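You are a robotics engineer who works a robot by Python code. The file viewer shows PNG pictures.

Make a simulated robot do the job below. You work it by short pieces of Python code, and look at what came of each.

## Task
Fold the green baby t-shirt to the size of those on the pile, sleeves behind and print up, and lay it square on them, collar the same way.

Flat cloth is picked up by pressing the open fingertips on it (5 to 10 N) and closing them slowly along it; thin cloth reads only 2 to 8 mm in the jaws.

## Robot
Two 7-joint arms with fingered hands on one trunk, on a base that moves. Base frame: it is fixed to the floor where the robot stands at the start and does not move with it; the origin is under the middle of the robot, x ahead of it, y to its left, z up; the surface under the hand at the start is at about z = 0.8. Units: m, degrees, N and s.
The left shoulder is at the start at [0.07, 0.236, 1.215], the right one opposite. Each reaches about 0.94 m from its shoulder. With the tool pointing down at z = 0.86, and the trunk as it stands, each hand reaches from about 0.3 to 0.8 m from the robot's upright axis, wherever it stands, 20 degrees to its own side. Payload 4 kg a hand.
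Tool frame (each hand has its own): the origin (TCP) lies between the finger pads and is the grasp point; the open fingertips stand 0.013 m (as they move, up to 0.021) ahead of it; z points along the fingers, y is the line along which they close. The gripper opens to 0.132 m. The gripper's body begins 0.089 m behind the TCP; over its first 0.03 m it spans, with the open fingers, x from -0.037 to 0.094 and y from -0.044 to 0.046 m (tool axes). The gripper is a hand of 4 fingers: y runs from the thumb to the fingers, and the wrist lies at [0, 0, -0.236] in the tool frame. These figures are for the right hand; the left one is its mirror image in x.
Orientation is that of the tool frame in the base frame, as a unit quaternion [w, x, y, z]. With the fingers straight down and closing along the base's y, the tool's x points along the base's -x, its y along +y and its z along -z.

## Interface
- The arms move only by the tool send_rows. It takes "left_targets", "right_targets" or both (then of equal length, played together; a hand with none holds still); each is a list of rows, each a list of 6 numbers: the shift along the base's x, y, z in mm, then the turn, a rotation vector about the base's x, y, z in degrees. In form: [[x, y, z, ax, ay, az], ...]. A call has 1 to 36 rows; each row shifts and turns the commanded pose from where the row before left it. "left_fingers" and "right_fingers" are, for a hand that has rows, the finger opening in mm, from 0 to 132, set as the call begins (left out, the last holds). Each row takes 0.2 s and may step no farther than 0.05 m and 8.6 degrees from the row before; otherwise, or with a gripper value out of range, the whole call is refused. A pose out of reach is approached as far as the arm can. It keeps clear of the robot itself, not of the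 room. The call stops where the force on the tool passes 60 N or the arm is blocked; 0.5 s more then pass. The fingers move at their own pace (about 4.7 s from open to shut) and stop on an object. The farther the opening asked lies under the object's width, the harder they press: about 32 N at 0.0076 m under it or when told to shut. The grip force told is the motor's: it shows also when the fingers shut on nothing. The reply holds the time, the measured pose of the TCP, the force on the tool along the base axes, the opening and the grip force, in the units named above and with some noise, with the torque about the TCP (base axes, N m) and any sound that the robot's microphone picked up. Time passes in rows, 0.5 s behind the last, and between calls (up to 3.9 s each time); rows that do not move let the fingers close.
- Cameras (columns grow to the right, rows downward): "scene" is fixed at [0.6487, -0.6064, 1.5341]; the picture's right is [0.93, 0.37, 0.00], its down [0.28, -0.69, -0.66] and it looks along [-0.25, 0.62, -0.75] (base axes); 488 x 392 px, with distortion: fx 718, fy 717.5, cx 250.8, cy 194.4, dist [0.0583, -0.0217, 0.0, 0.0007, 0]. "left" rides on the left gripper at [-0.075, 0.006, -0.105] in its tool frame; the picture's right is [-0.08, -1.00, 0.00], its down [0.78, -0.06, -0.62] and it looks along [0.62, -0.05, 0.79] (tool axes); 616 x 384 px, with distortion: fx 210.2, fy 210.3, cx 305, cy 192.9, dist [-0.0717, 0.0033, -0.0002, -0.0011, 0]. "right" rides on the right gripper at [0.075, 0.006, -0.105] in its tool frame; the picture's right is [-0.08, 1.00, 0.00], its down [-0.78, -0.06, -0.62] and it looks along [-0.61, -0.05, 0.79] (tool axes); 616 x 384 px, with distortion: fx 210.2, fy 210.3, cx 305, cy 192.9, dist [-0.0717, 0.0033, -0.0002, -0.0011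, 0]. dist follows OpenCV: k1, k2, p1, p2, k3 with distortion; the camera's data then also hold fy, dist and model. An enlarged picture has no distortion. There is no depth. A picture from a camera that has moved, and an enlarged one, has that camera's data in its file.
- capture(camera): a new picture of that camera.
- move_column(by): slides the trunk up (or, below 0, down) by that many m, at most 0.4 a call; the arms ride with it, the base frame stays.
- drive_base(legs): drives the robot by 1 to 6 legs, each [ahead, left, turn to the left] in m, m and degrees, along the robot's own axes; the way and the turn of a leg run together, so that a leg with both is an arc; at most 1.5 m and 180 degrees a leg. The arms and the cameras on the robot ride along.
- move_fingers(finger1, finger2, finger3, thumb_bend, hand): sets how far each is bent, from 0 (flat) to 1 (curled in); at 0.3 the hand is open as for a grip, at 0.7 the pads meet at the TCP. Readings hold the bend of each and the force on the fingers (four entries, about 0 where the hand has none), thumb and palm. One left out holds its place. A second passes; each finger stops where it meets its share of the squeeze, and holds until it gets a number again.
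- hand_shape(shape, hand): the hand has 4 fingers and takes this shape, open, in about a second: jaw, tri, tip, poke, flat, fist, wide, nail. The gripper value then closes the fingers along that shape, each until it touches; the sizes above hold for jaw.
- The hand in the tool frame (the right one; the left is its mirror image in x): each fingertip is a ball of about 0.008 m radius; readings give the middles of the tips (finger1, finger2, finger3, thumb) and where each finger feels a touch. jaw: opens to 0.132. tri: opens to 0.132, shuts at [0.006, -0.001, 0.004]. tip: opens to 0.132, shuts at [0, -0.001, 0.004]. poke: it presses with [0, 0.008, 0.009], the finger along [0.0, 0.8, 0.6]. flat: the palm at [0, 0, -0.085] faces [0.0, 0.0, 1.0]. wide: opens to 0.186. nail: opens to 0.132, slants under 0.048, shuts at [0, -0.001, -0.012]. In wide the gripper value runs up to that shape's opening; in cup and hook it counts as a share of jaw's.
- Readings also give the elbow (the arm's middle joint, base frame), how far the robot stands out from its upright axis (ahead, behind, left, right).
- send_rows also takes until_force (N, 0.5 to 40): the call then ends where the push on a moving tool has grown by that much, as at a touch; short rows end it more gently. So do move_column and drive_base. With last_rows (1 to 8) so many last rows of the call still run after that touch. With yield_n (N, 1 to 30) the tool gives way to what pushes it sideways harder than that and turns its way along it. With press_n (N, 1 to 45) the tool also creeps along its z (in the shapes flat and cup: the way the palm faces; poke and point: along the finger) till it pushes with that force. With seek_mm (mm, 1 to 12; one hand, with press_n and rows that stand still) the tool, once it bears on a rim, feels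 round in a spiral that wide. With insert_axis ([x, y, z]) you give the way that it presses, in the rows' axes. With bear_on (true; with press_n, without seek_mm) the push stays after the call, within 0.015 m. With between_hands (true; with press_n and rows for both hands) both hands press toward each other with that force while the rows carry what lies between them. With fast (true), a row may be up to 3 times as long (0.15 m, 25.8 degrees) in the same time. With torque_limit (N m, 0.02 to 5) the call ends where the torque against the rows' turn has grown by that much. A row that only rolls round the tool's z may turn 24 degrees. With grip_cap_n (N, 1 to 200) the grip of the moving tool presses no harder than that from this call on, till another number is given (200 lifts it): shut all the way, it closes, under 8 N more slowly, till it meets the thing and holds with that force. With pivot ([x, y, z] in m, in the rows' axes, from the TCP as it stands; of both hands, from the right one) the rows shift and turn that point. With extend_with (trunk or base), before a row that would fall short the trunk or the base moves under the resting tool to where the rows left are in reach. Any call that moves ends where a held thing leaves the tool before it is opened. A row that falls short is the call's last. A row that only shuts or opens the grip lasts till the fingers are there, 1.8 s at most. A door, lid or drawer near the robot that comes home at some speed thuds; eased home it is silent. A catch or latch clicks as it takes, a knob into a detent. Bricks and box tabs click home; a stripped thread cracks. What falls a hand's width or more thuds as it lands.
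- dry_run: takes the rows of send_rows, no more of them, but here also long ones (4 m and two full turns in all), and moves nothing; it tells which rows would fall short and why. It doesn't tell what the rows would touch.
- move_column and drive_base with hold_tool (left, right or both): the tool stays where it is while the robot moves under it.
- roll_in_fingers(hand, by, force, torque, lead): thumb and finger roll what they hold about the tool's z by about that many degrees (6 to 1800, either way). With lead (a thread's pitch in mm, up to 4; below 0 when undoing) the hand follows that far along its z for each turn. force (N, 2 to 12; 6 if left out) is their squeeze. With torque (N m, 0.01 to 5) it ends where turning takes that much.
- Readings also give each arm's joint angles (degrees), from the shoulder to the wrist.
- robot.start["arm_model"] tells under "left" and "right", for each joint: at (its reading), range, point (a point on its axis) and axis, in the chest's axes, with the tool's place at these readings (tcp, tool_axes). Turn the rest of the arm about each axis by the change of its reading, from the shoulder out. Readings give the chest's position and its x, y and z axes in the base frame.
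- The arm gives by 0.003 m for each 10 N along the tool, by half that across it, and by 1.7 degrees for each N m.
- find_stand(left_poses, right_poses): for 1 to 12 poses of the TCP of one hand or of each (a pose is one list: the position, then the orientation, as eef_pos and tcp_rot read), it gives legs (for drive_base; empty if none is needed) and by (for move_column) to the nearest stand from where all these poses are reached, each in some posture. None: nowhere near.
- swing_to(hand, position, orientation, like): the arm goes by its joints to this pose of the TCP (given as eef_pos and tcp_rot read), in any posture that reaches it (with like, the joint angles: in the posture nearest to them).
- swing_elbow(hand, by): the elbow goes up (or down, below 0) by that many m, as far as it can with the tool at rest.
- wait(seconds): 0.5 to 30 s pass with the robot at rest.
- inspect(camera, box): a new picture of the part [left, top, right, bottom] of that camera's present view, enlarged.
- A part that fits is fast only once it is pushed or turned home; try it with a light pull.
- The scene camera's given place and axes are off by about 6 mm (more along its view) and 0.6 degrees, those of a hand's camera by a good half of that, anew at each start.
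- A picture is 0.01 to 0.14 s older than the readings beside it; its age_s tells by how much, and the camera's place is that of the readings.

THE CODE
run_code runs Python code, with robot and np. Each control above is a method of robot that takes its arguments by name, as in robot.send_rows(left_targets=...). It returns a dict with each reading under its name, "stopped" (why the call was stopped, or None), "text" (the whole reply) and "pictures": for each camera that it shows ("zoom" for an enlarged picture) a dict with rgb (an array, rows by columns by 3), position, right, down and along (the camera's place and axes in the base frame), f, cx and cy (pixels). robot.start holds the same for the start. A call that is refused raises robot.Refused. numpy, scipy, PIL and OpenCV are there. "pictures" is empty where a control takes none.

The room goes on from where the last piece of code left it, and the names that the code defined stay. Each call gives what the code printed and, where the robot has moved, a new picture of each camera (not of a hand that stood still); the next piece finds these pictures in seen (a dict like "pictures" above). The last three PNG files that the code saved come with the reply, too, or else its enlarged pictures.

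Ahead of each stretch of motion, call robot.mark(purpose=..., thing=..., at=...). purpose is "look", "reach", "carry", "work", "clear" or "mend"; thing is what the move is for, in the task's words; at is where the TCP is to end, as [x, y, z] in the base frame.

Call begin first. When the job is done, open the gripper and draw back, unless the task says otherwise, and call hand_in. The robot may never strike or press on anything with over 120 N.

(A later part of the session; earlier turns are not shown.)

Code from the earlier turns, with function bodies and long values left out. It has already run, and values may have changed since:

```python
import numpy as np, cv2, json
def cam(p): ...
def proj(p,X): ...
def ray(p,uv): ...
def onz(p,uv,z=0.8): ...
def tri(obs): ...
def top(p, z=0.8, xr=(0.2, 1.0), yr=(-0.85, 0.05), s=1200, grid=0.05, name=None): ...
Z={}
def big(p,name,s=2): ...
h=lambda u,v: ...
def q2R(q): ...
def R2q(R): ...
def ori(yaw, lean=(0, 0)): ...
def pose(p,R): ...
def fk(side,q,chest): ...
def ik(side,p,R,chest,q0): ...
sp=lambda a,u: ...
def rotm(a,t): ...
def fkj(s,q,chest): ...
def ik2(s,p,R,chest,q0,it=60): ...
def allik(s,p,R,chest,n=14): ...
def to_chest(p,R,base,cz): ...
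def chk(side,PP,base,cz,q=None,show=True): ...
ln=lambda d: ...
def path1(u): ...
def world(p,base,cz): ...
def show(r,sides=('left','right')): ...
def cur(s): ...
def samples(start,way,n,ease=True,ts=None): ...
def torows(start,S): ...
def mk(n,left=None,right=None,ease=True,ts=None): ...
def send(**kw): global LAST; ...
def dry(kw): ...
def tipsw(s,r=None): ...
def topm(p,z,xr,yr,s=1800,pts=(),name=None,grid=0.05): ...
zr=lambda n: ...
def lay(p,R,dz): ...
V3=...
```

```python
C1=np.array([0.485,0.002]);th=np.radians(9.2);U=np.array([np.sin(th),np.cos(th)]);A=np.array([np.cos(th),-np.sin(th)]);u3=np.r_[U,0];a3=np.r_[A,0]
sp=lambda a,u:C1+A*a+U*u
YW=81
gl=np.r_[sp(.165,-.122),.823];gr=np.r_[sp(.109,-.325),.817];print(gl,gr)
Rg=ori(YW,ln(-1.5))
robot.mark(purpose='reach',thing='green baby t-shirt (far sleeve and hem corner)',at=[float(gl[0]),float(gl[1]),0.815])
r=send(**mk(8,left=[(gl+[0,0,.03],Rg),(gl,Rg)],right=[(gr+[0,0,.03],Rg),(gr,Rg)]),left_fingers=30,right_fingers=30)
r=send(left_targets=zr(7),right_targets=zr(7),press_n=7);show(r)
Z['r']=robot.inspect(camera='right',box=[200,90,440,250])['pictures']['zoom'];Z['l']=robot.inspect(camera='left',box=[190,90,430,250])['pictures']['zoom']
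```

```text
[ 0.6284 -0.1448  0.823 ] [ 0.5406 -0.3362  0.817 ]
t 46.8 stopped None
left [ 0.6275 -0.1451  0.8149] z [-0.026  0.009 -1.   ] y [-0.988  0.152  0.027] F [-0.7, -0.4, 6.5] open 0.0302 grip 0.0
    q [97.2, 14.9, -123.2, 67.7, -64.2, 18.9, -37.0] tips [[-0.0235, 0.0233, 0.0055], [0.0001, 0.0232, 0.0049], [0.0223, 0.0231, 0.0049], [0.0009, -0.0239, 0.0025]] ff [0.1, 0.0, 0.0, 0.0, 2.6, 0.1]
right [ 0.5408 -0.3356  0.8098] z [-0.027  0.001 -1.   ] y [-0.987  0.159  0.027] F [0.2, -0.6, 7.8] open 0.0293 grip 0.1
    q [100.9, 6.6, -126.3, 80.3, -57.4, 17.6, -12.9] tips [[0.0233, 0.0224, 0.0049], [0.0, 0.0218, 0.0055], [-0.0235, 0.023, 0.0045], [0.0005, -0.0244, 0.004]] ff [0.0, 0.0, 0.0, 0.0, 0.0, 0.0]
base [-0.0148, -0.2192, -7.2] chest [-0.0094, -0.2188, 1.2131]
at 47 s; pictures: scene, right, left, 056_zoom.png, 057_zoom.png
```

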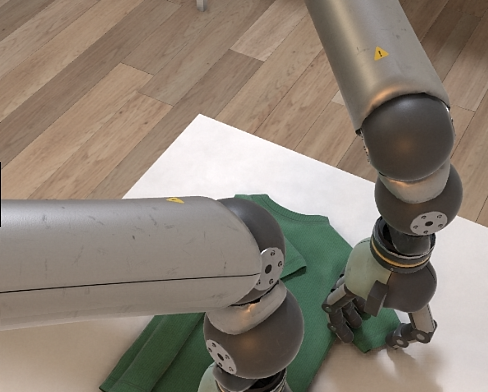

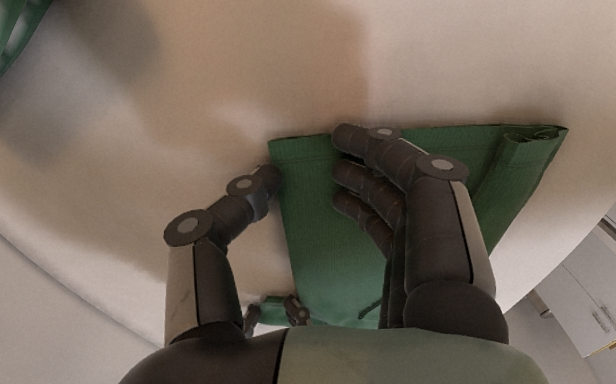

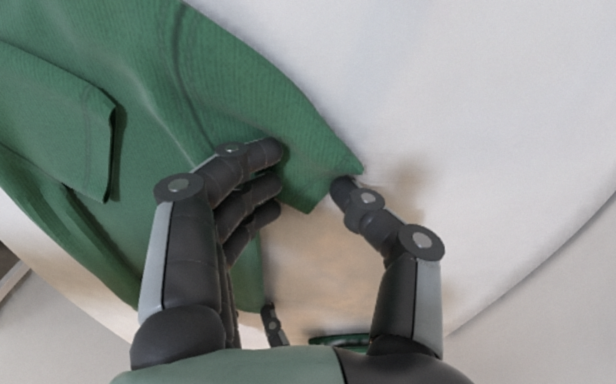

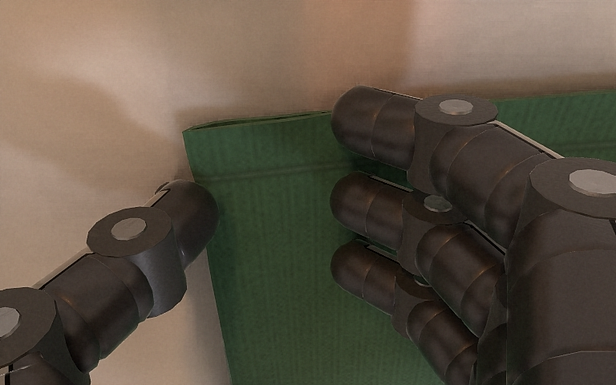

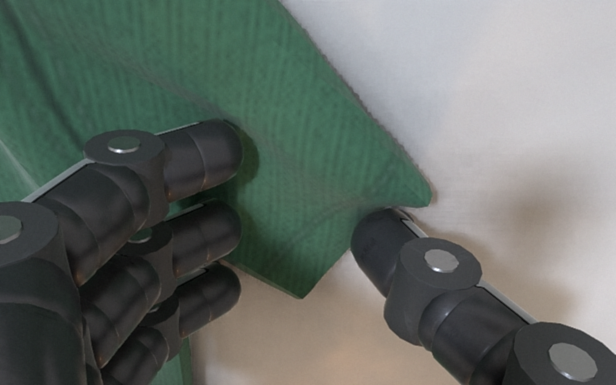

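```python
robot.mark(purpose='work',thing='green baby t-shirt (pinch the far side and fold it in)',at=[0.455,-0.117,0.835])
r=send(left_targets=zr(7),right_targets=zr(7),left_fingers=0,right_fingers=0,press_n=7);show(r)
pl,Rl=cur('left');pr,Rr=cur('right')
r=send(**mk(4,left=[(pl+[0,0,.035]-a3*0.015,ori(YW,ln(3)))],right=[(pr+[0,0,.02]-a3*0.012,ori(YW,ln(3)))]));show(r)
V4={k:robot.capture(camera=k)['pictures'][k] for k in ('scene','left','right')}
Z['r']=robot.inspect(camera='right',box=[200,90,440,250])['pictures']['zoom'];Z['l']=robot.inspect(camera='left',box=[190,90,430,250])['pictures']['zoom']
```

```text
t 50.5 stopped None
left [ 0.6286 -0.1461  0.8186] z [-0.029  0.006 -1.   ] y [-0.988  0.149  0.03 ] F [1.3, -0.4, 7.4] open 0.0 grip 32.1
    q [97.5, 14.8, -123.0, 67.5, -64.5, 19.2, -37.1] tips [[-0.0226, -0.0139, -0.0028], [0.0002, 0.017, 0.0078], [0.0223, -0.0163, -0.0033], [-0.0005, 0.0054, -0.0005]] ff [0.0, 0.0, 0.0, 0.0, 0.0, 0.0]
right [ 0.5418 -0.3354  0.8108] z [-0.023  0.002 -1.   ] y [-0.987  0.161  0.023] F [1.4, -0.2, 8.1] open 0.0 grip 32.3
    q [101.1, 6.6, -126.2, 80.5, -57.4, 17.4, -12.9] tips [[0.0229, -0.011, -0.0014], [-0.0003, 0.0161, 0.006], [-0.0231, -0.0073, -0.0016], [0.0003, -0.001, -0.0002]] ff [0.0, 0.0, 0.0, 0.0, 0.0, 0.1]
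base [-0.0149, -0.2192, -7.2] chest [-0.009, -0.2187, 1.2131]
t 51.8 stopped None
left [ 0.6125 -0.1422  0.85  ] z [ 0.054 -0.011 -0.998] y [-0.986  0.156 -0.056] F [-0.3, -0.6, 0.0] open 0.0 grip 31.4
    q [101.8, 21.8, -119.8, 82.1, -64.4, 11.3, -31.2] tips [[-0.0226, -0.0139, -0.0028], [0.0003, 0.0193, 0.01], [0.0223, -0.0163, -0.0033], [0.0007, 0.0061, 0.0]] ff [0.1, 0.0, 0.1, 0.0, 0.1, 0.1]
right [ 0.5287 -0.3341  0.8278] z [ 0.048 -0.007 -0.999] y [-0.987  0.156 -0.048] F [0.1, 0.3, -0.2] open 0.0 grip 31.8
    q [103.8, 9.8, -124.3, 89.8, -57.5, 10.7, -8.2] tips [[0.0229, -0.011, -0.0014], [-0.0002, 0.0183, 0.008], [-0.0225, -0.0098, -0.0015], [0.0, 0.0036, -0.0027]] ff [0.0, 0.0, 0.0, 0.0, 0.1, 0.0]
base [-0.0149, -0.2192, -7.2] chest [-0.0081, -0.2185, 1.213]
at 53 s; pictures: scene, right, left, 064_zoom.png, 065_zoom.png
```

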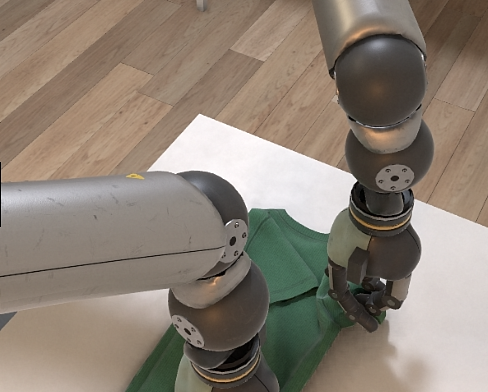

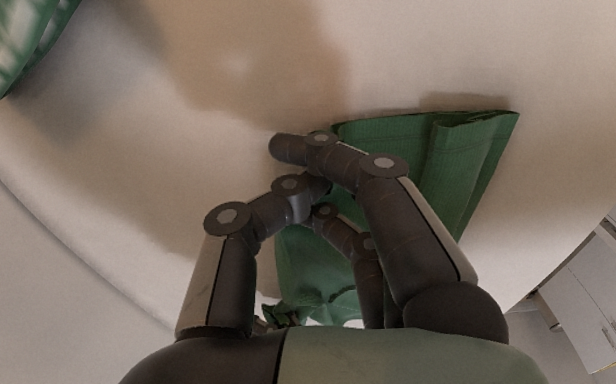

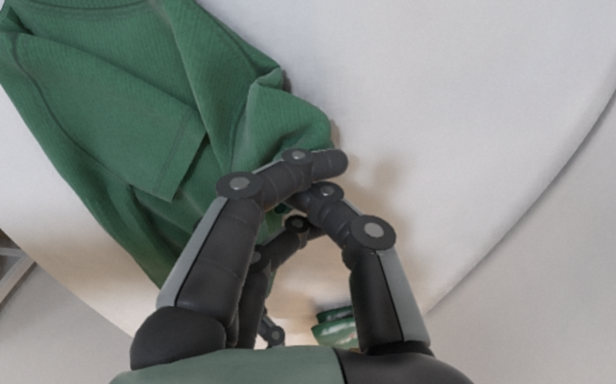

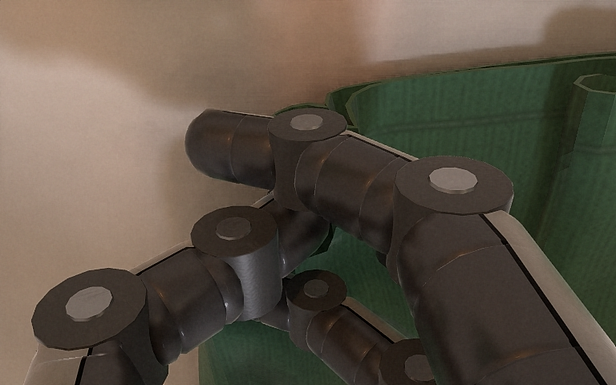

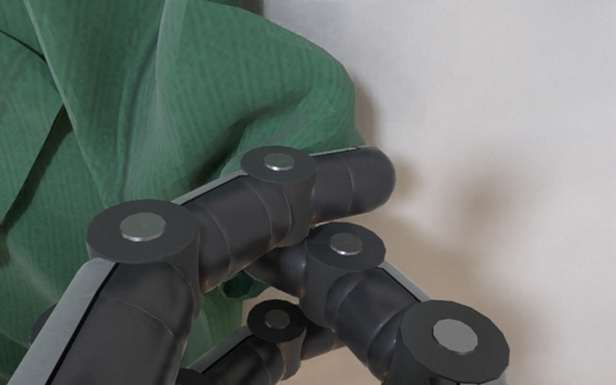

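```python
T=np.vstack([tipsw('left'),tipsw('right')]);print(T)
for k,n in (('scene','a'),('left','b'),('right','c')): topm(V4[k],0.803,(0.3,0.75),(-0.42,0.05),pts=T,name=n+'.png')
```

```text
[[ 0.6296 -0.122   0.8535]
 [ 0.594  -0.1396  0.8389]
 [ 0.6249 -0.1667  0.8543]
 [ 0.6064 -0.1419  0.8497]
 [ 0.5359 -0.3584  0.8297]
 [ 0.5111 -0.3311  0.8189]
 [ 0.5418 -0.3134  0.8298]
 [ 0.525  -0.3335  0.8303]]
at 53 s; pictures: a.png, b.png, c.png
```

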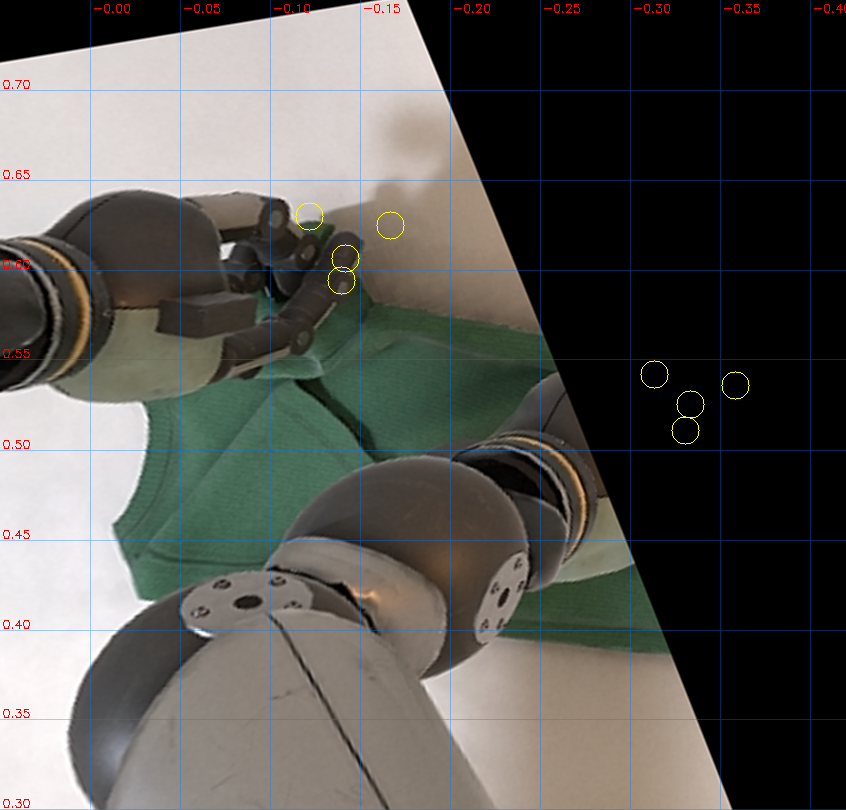

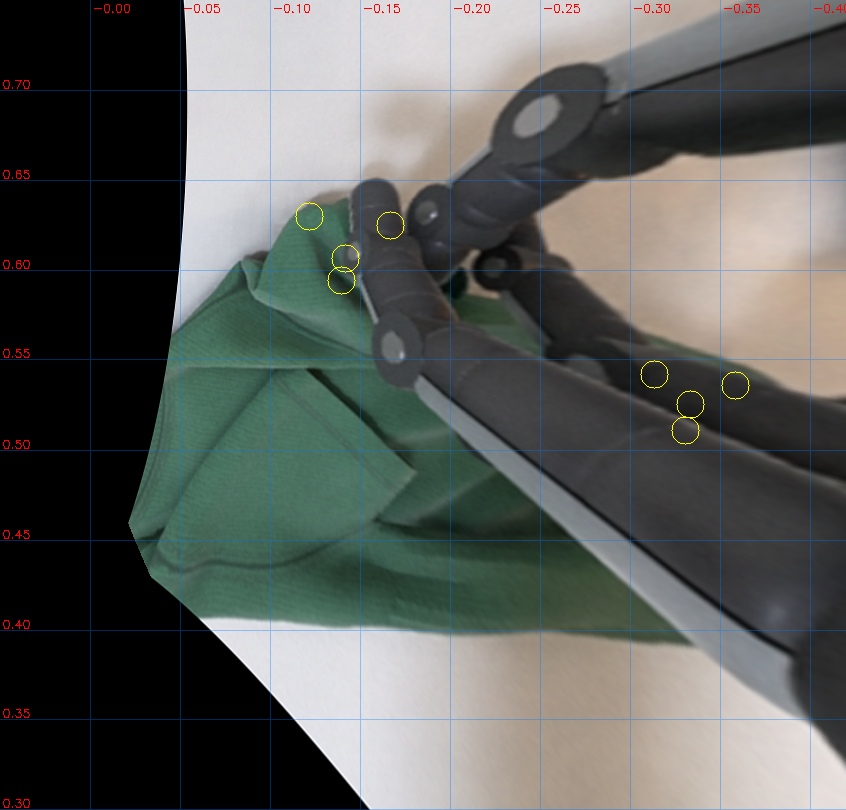

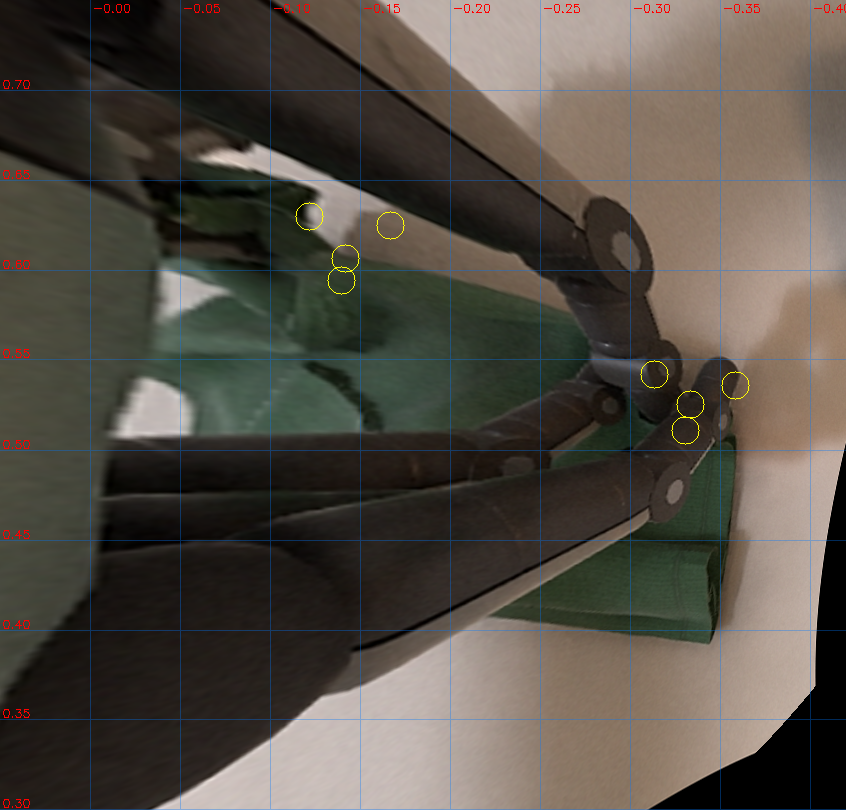

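```python
C1=np.array([0.511,-0.011])
def viaP(a,u,hh,l,off,z0):
    R=ori(YW,ln(l));return (np.r_[sp(a,u),z0+hh]-R.apply(off),R)
oL=np.array([0,0.012,0.005]);oR=np.array([0,0.011,0.003])
wl=[viaP(.10,-.115,.076,5,oL,.802),viaP(.062,-.117,.088,12,oL,.802),viaP(.018,-.118,.073,20,oL,.802),viaP(-.008,-.119,.046,27,oL,.802),viaP(-.014,-.119,.033,30,oL,.802)]
wr=[viaP(.062,-.318,.031,5,oR,.797),viaP(.057,-.318,.034,12,oR,.797),viaP(.048,-.318,.031,20,oR,.797),viaP(.041,-.318,.026,27,oR,.797),viaP(.038,-.318,.023,30,oR,.797)]
kw=mk(16,left=wl,right=wr,ts=[0,.2,.42,.66,.88,1]);d=robot.dry_run(**kw);print(d['text'])
if d['text'].startswith('every row'):
    robot.mark(purpose='work',thing='green baby t-shirt (fold the second side and sleeve in)',at=[float(x) for x in wl[-1][0]])
    r=send(**kw);show(r)
    V5={k:robot.capture(camera=k)['pictures'][k] for k in ('scene','left','right')}
    T=np.vstack([tipsw('left'),tipsw('right')])
    for k,n in (('scene','a'),('left','b'),('right','c')): topm(V5[k],0.805,(0.3,0.75),(-0.42,0.05),pts=T,name=n+'.png')
```

```text
every row is in reach
left fingertips at the last pose, as now bent (base frame): [[0.499, -0.106, 0.854], [0.475, -0.126, 0.826], [0.495, -0.152, 0.855], [0.48, -0.126, 0.842]]
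right fingertips at the last pose, as now bent (base frame): [[0.511, -0.356, 0.835], [0.494, -0.33, 0.812], [0.517, -0.311, 0.833], [0.501, -0.331, 0.827]]
t 56.3 stopped None
left [ 0.4859 -0.128   0.8442] z [ 0.49  -0.078 -0.868] y [-0.857  0.141 -0.496] F [-0.2, -1.4, -0.3] open 0.0 grip 32.0
    q [102.3, 32.9, -123.8, 130.1, -62.4, -38.6, -0.4] tips [[-0.0226, -0.0139, -0.0028], [0.0003, 0.0193, 0.01], [0.0223, -0.0163, -0.0033], [0.0001, 0.0071, -0.0013]] ff [0.0, 0.0, 0.0, 0.0, 0.1, 0.0]
right [ 0.5058 -0.3318  0.8278] z [ 0.494 -0.078 -0.866] y [-0.856  0.134 -0.5  ] F [0.1, 0.9, 0.4] open 0.0 grip 32.1
    q [105.2, 7.8, -128.0, 113.1, -58.6, -28.6, 14.3] tips [[0.0229, -0.011, -0.0014], [-0.0002, 0.0183, 0.008], [-0.0225, -0.0098, -0.0015], [0.0, 0.0045, -0.0021]] ff [0.1, 0.0, 0.0, 0.0, 0.1, 0.0]
base [-0.0148, -0.2192, -7.2] chest [-0.0089, -0.2182, 1.2134]
at 56 s; pictures: scene, right, left, a.png, b.png, c.png
```

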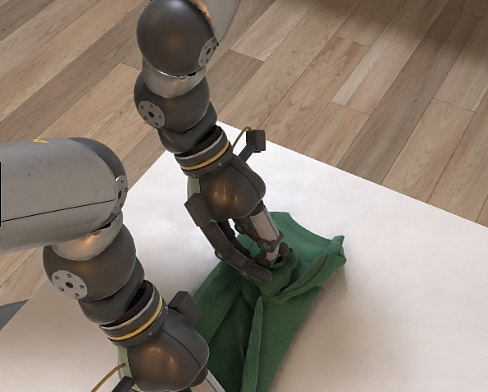

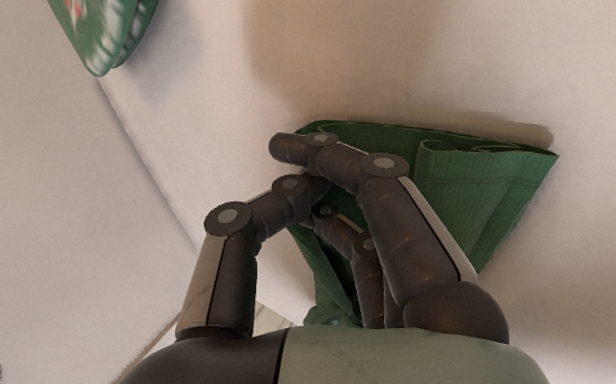

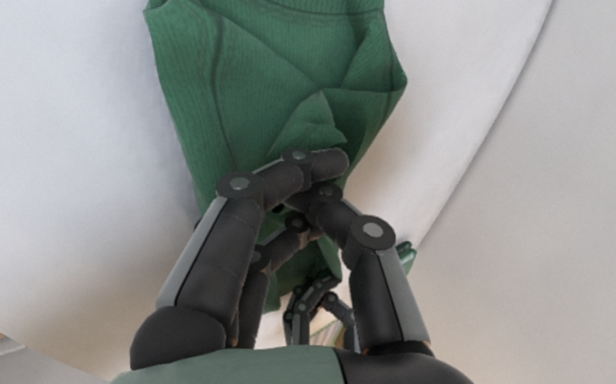

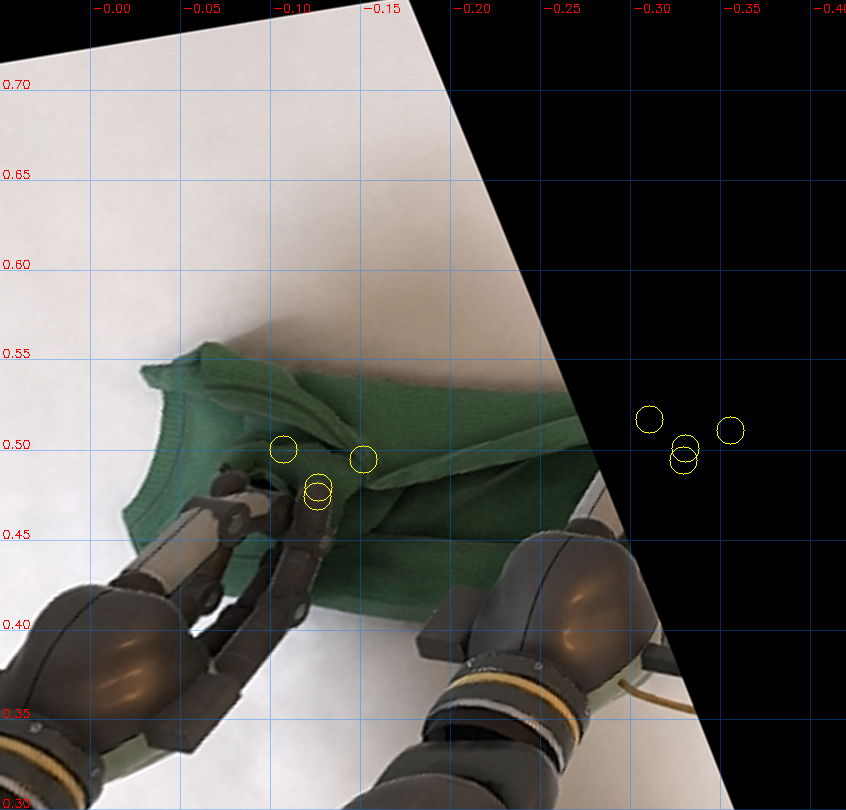

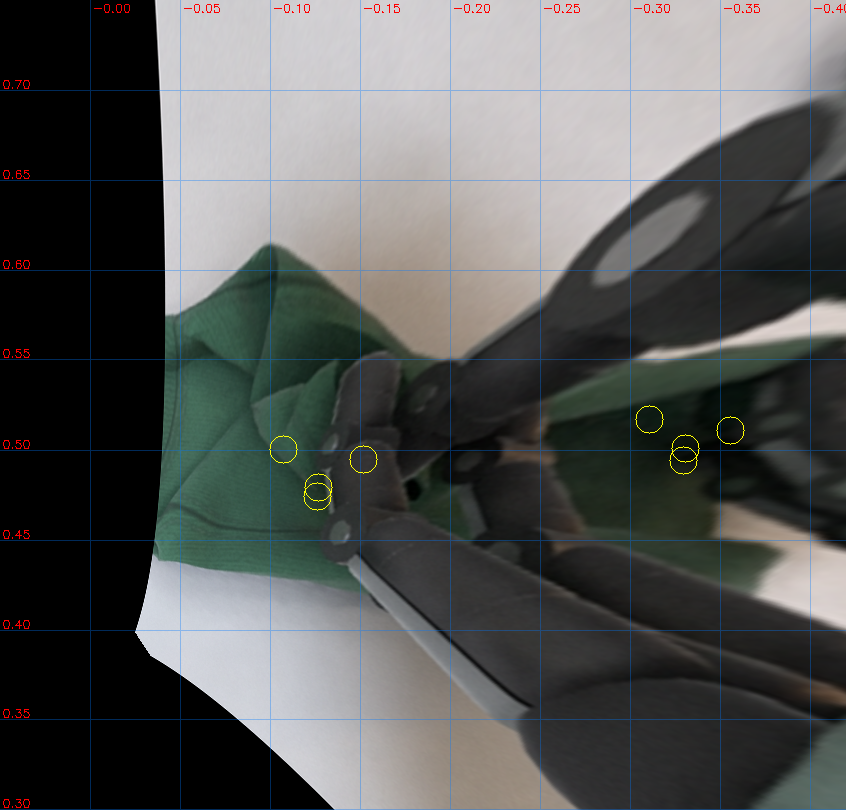

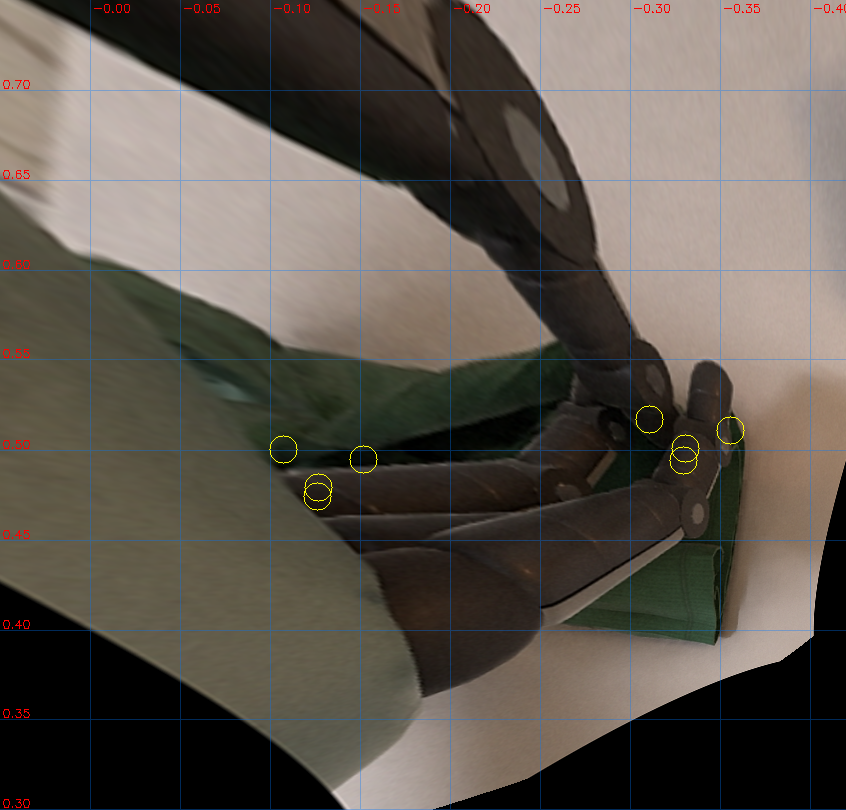

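```python
Z['s']=robot.inspect(camera='scene',box=[190,190,390,392])['pictures']['zoom'];big(Z['s'],'a.png')
Z['l']=robot.inspect(camera='left',box=[130,0,440,220])['pictures']['zoom'];big(Z['l'],'b.png')
Z['r']=robot.inspect(camera='right',box=[250,100,570,335])['pictures']['zoom'];big(Z['r'],'c.png')
au=lambda p:np.array([(np.array(p)[:2]-C1)@A,(np.array(p)[:2]-C1)@U]).round(4)
X,e=tri([(V5['scene'],[343,238]),(V5['left'],[406,78])]);print(X,e,au(X))
```

```text
[ 0.5513 -0.0747  0.8539] [0.0037, 0.0037] [ 0.05   -0.0564]
at 56 s; pictures: a.png, b.png, c.png
```

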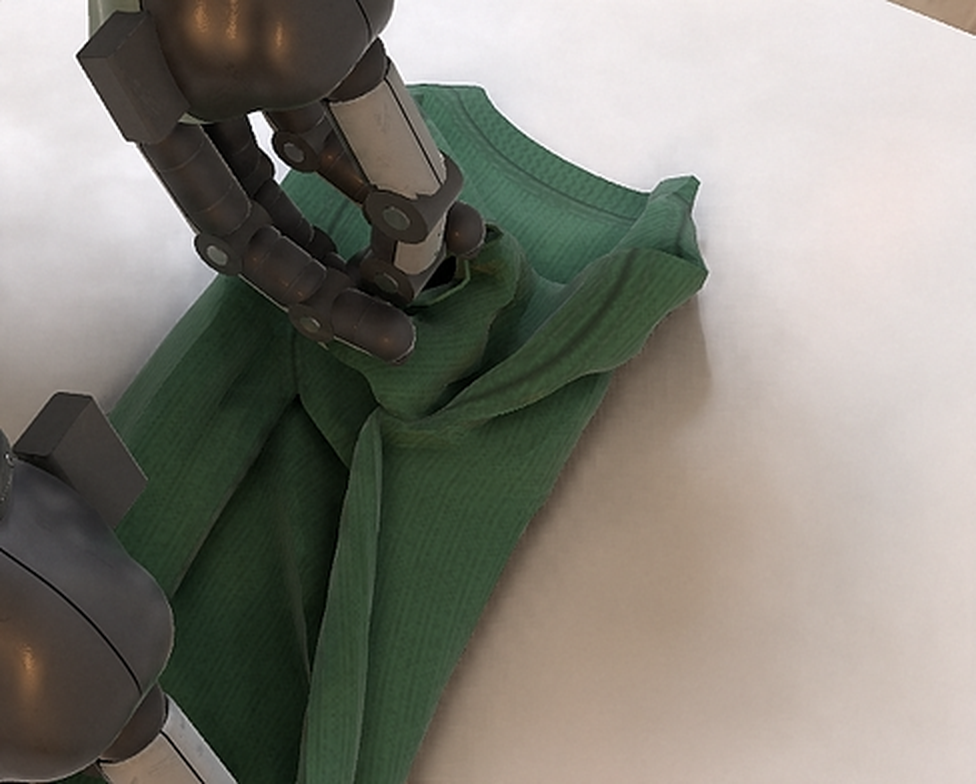

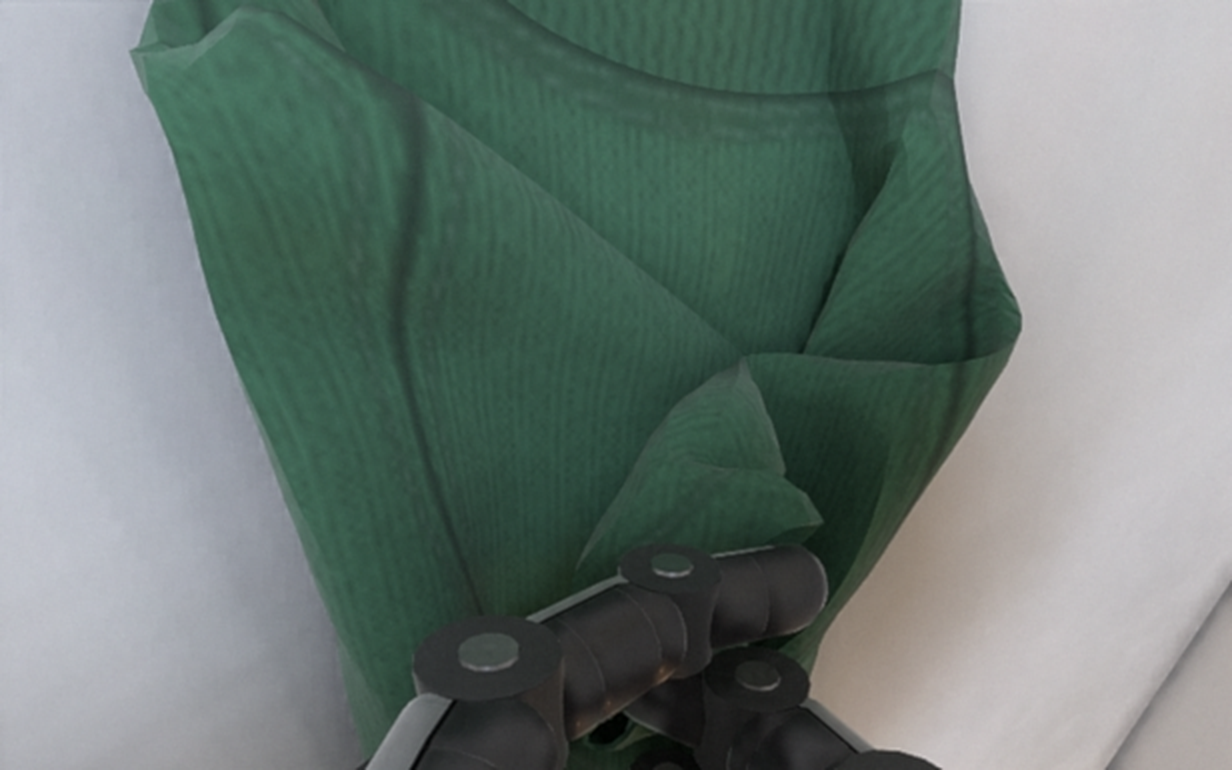

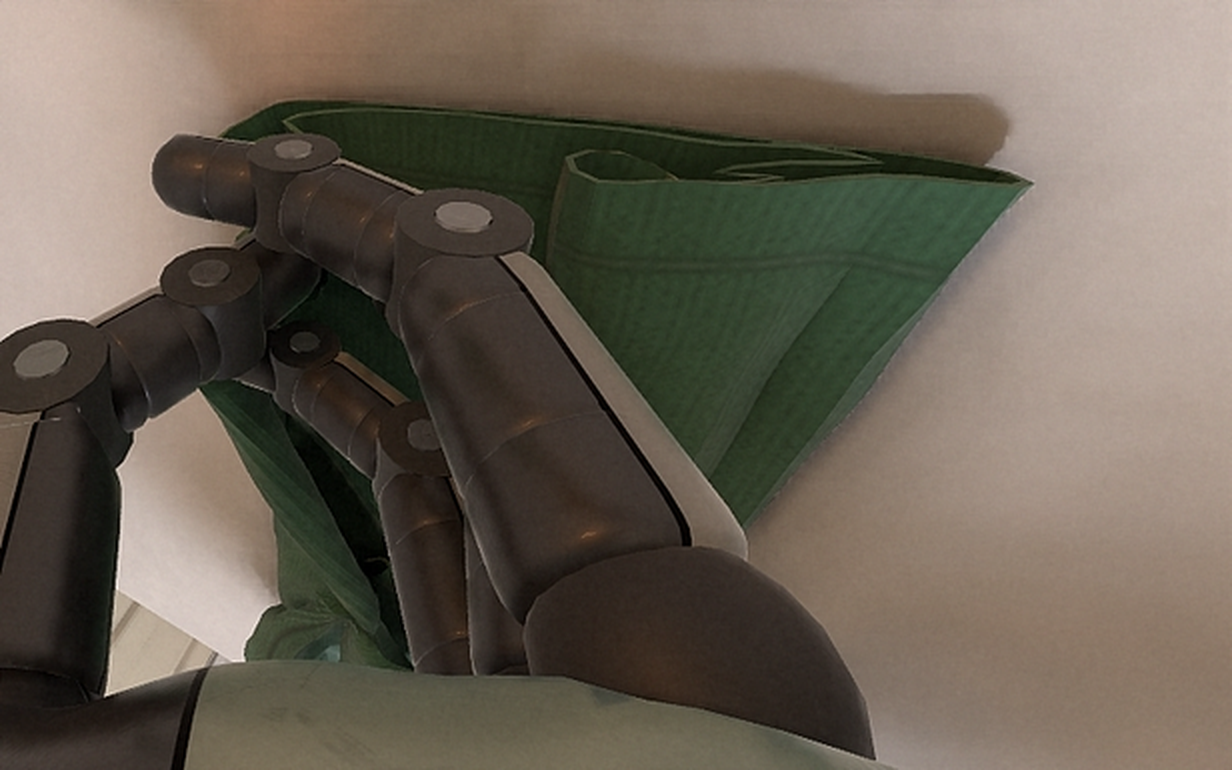

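```python
def viaP2(a,u,hh,yaw,l,off,z0):
    R=ori(yaw,ln(l));return (np.r_[sp(a,u),z0+hh]-R.apply(off),R)
wl=[viaP2(-.002,-.121,.040,YW+22,24,oL,.802),viaP2(.008,-.123,.034,YW+45,18,oL,.802)]
kw=mk(9,left=wl);d=robot.dry_run(**kw);print(d['text'])
if d['text'].startswith('every row'):
    robot.mark(purpose='work',thing='green baby t-shirt (set the second fold to the pile\'s width)',at=[float(x) for x in wl[-1][0]])
    r=send(**kw);show(r)
    Z['s']=robot.inspect(camera='scene',box=[190,190,390,392])['pictures']['zoom'];big(Z['s'],'a.png')
    topm(robot.capture(camera='scene')['pictures']['scene'],0.805,(0.3,0.75),(-0.42,0.05),name='b.png')
```

```text
every row is in reach
left fingertips at the last pose, as now bent (base frame): [[0.504, -0.099, 0.844], [0.496, -0.137, 0.83], [0.531, -0.135, 0.855], [0.501, -0.13, 0.843]]
t 58.6 stopped None
left [ 0.5072 -0.1251  0.8442] z [ 0.304 -0.05  -0.951] y [-0.773 -0.596 -0.216] F [-0.2, -0.5, -0.2] open 0.0 grip 31.2
    q [100.8, 35.9, -116.4, 119.9, -64.8, -20.0, 34.0] tips [[-0.0226, -0.0139, -0.0028], [0.0003, 0.0202, 0.01], [0.0223, -0.0163, -0.0033], [-0.0003, 0.008, -0.002]] ff [0.0, 0.0, 0.0, 0.0, 0.0, 0.0]
right [ 0.5061 -0.3321  0.828 ] z [ 0.495 -0.08  -0.865] y [-0.854  0.135 -0.502] F [0.2, 0.4, 0.3] open 0.0 grip 31.8
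    q [105.4, 7.8, -127.9, 113.3, -58.8, -28.4, 14.4] tips [[0.0229, -0.011, -0.0014], [-0.0002, 0.0183, 0.008], [-0.0225, -0.0098, -0.0015], [0.0, 0.0045, -0.0021]] ff [0.0, 0.1, 0.0, 0.0, 0.1, 0.0]
base [-0.0148, -0.2192, -7.2] chest [-0.0087, -0.2182, 1.2117]
at 59 s; pictures: scene, left, a.png, b.png
```

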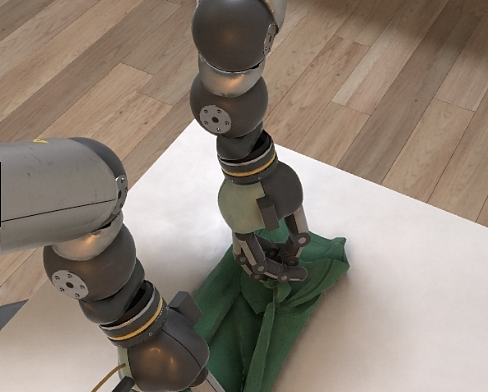

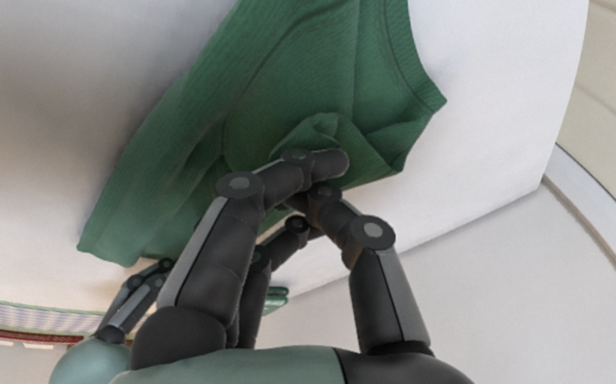

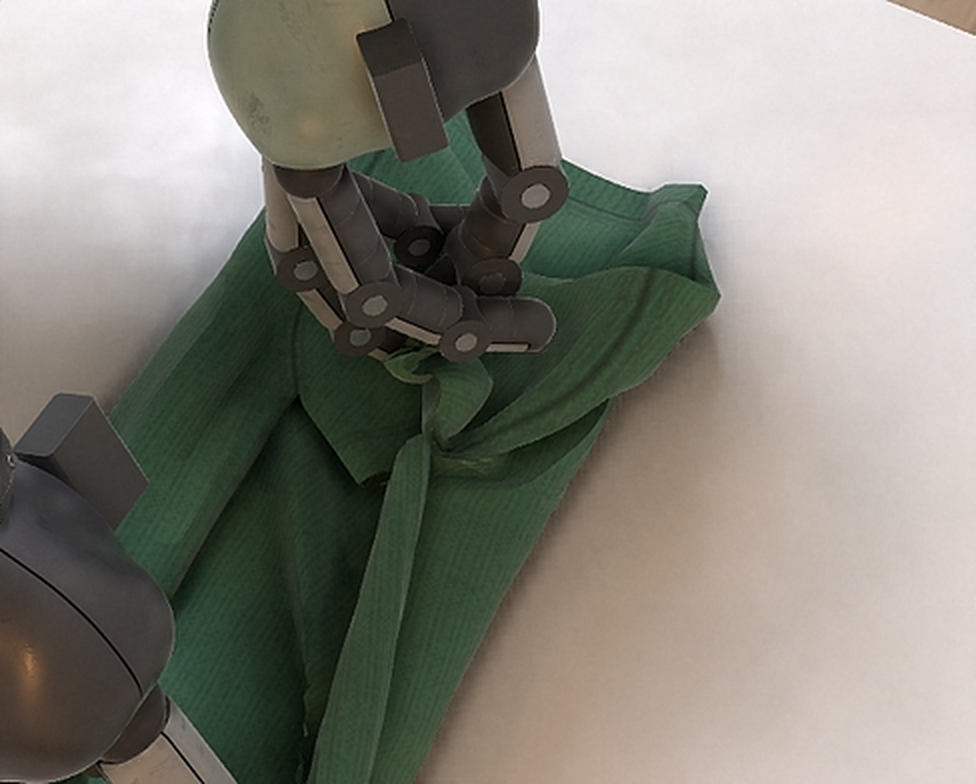

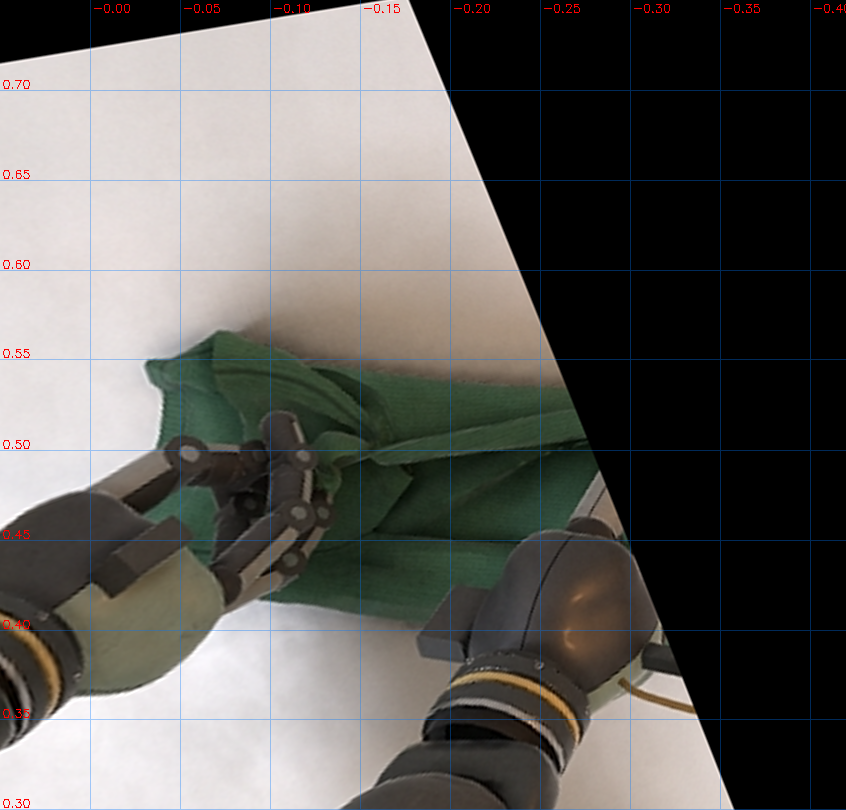

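```python
robot.mark(purpose='clear',thing='green baby t-shirt (let the second fold go)',at=[0.5,-0.125,0.85])
r=send(left_targets=zr(6),right_targets=zr(6),left_fingers=34,right_fingers=30);show(r)
Z['s']=robot.inspect(camera='scene',box=[190,190,390,392])['pictures']['zoom'];big(Z['s'],'a.png')
Z['r']=robot.inspect(camera='right',box=[200,100,570,335])['pictures']['zoom'];big(Z['r'],'c.png')
```

```text
t 61.1 stopped None
left [ 0.507  -0.1253  0.8439] z [ 0.304 -0.051 -0.951] y [-0.775 -0.594 -0.216] F [-0.3, -0.1, -0.2] open 0.0338 grip 0.0
    q [100.7, 35.9, -116.4, 119.9, -64.8, -20.1, 33.9] tips [[-0.0228, 0.025, 0.0041], [0.0002, 0.0247, 0.0055], [0.0234, 0.0248, 0.0051], [0.0002, -0.0261, 0.0022]] ff [0.1, 0.0, 0.0, 0.0, 0.1, 0.1]
right [ 0.5061 -0.3321  0.8279] z [ 0.493 -0.079 -0.867] y [-0.856  0.133 -0.499] F [0.0, -0.2, 0.4] open 0.0298 grip 0.0
    q [105.4, 7.8, -127.9, 113.3, -58.8, -28.4, 14.4] tips [[0.0229, 0.0226, 0.0064], [0.0001, 0.0227, 0.0045], [-0.0224, 0.0225, 0.0063], [-0.0006, -0.025, 0.0039]] ff [0.1, 0.0, 0.0, 0.2, 0.0, 0.0]
base [-0.0148, -0.2192, -7.2] chest [-0.0087, -0.2182, 1.2117]
at 61 s; pictures: scene, right, left, a.png, c.png
```

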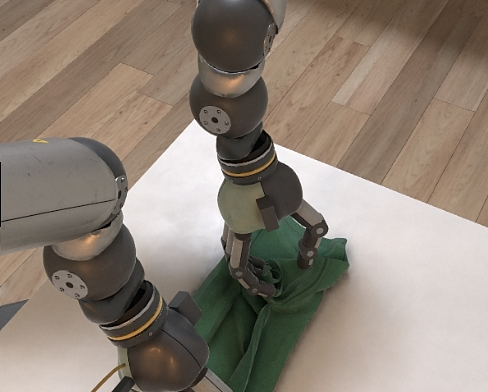

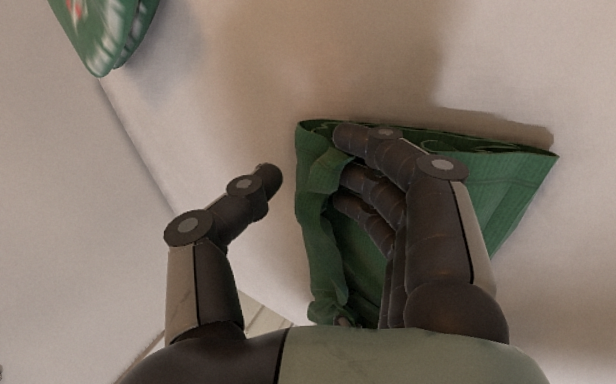

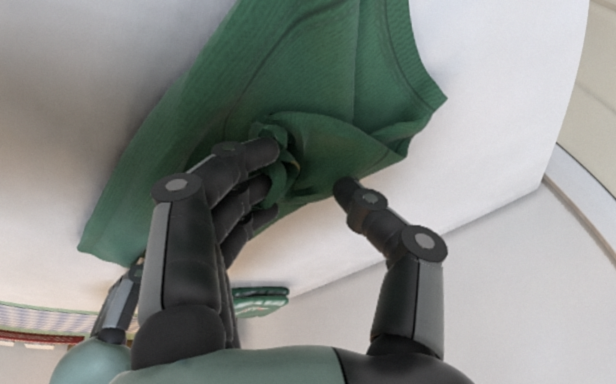

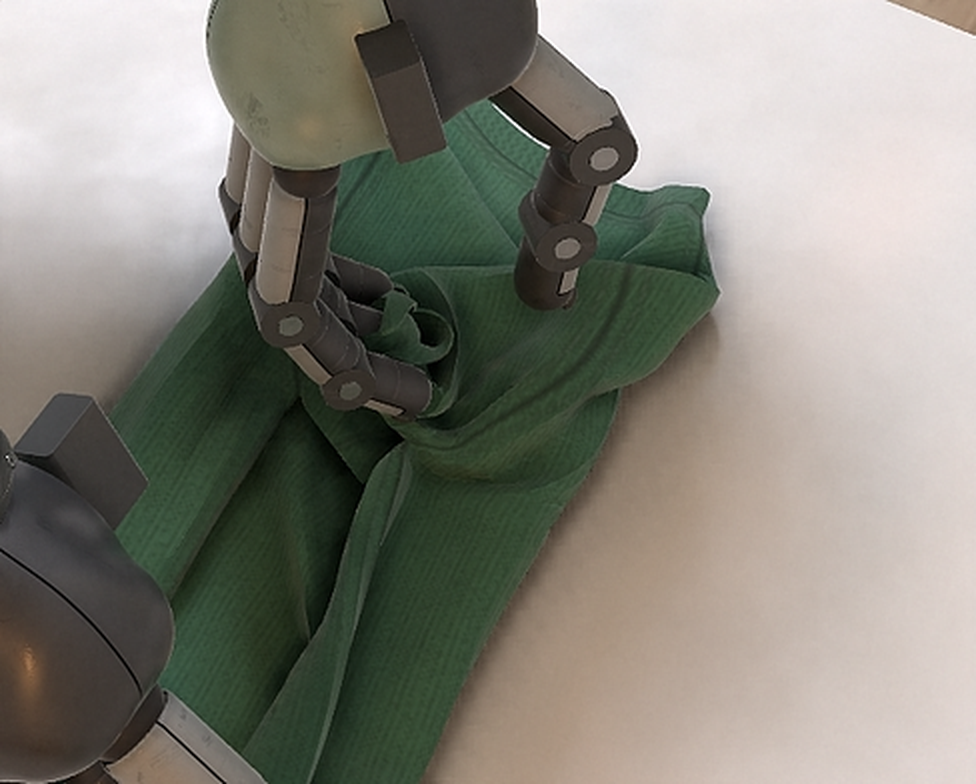

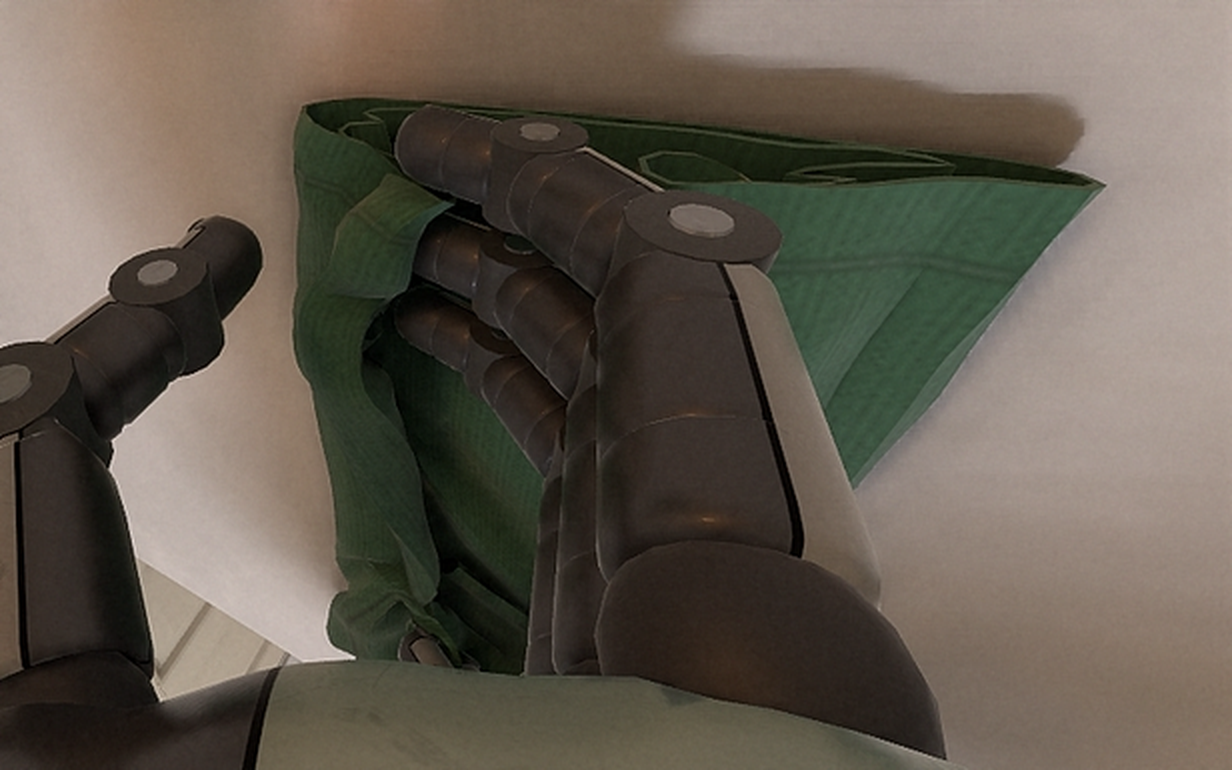

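```python
pl,Rl=cur('left');pr,Rr=cur('right')
wl=[(pl-a3*0.025+[0,0,-0.003],ori(YW+35,ln(8))),(pl-a3*0.065+[0,0,-0.003],ori(YW+20,ln(0))),(pl-a3*0.08+[0,0,0.02],ori(YW+10,ln(0))),(pl-a3*0.06+u3*0.02+[0,0,0.085],ori(YW,ln(0)))]
wr=[(pr-a3*0.018+[0,0,0.002],ori(YW,ln(12))),(pr-a3*0.05+[0,0,0.003],ori(YW,ln(0))),(pr-a3*0.062+[0,0,0.025],ori(YW,ln(0))),(pr-a3*0.06-u3*0.02+[0,0,0.095],ori(YW,ln(10)))]
kw=mk(15,left=wl,right=wr,ts=[0,.25,.55,.72,1]);d=robot.dry_run(**kw);print(d['text'])
if d['text'].startswith('every row'):
    robot.mark(purpose='clear',thing='green baby t-shirt (brush the flap over and draw back)',at=[float(x) for x in wl[-1][0]])
    r=send(**kw);show(r)
    V6={k:robot.capture(camera=k)['pictures'][k] for k in ('scene','left','right')}
    Z['s']=robot.inspect(camera='scene',box=[150,190,390,392])['pictures']['zoom'];big(Z['s'],'a.png')
    Z['l']=robot.inspect(camera='left',box=[250,30,540,290])['pictures']['zoom'];big(Z['l'],'b.png')
    Z['r']=robot.inspect(camera='right',box=[170,80,440,290])['pictures']['zoom'];big(Z['r'],'c.png')
```

```text
every row is in reach
left fingertips at the last pose, as now bent (base frame): [[0.43, -0.07, 0.923], [0.427, -0.092, 0.923], [0.423, -0.115, 0.923], [0.477, -0.1, 0.925]]
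right fingertips at the last pose, as now bent (base frame): [[0.418, -0.362, 0.913], [0.422, -0.339, 0.914], [0.426, -0.316, 0.913], [0.468, -0.346, 0.923]]
t 64.7 stopped None
left [ 0.4514 -0.0965  0.9281] z [ 0.004  0.001 -1.   ] y [-0.987  0.158 -0.004] F [-0.1, 0.1, -0.2] open 0.0338 grip 0.1
    q [116.8, 37.8, -118.1, 122.5, -69.8, 11.5, -10.5] tips [[-0.0228, 0.025, 0.0041], [0.0002, 0.0247, 0.0055], [0.0234, 0.0248, 0.0051], [0.0002, -0.0261, 0.0022]] ff [0.0, 0.1, 0.0, 0.0, 0.1, 0.0]
right [ 0.4437 -0.3431  0.9223] z [ 0.172 -0.029 -0.985] y [-0.973  0.153 -0.174] F [0.1, -0.3, 0.4] open 0.0298 grip 0.0
    q [116.4, 18.9, -116.9, 119.3, -64.4, 3.3, 9.4] tips [[0.0229, 0.0226, 0.0064], [0.0001, 0.0227, 0.0045], [-0.0224, 0.0225, 0.0063], [-0.0006, -0.025, 0.0039]] ff [0.0, 0.0, 0.0, 0.1, 0.0, 0.1]
base [-0.0149, -0.2192, -7.2] chest [-0.0088, -0.2181, 1.2135]
at 65 s; pictures: scene, right, left, a.png, b.png, c.png
```

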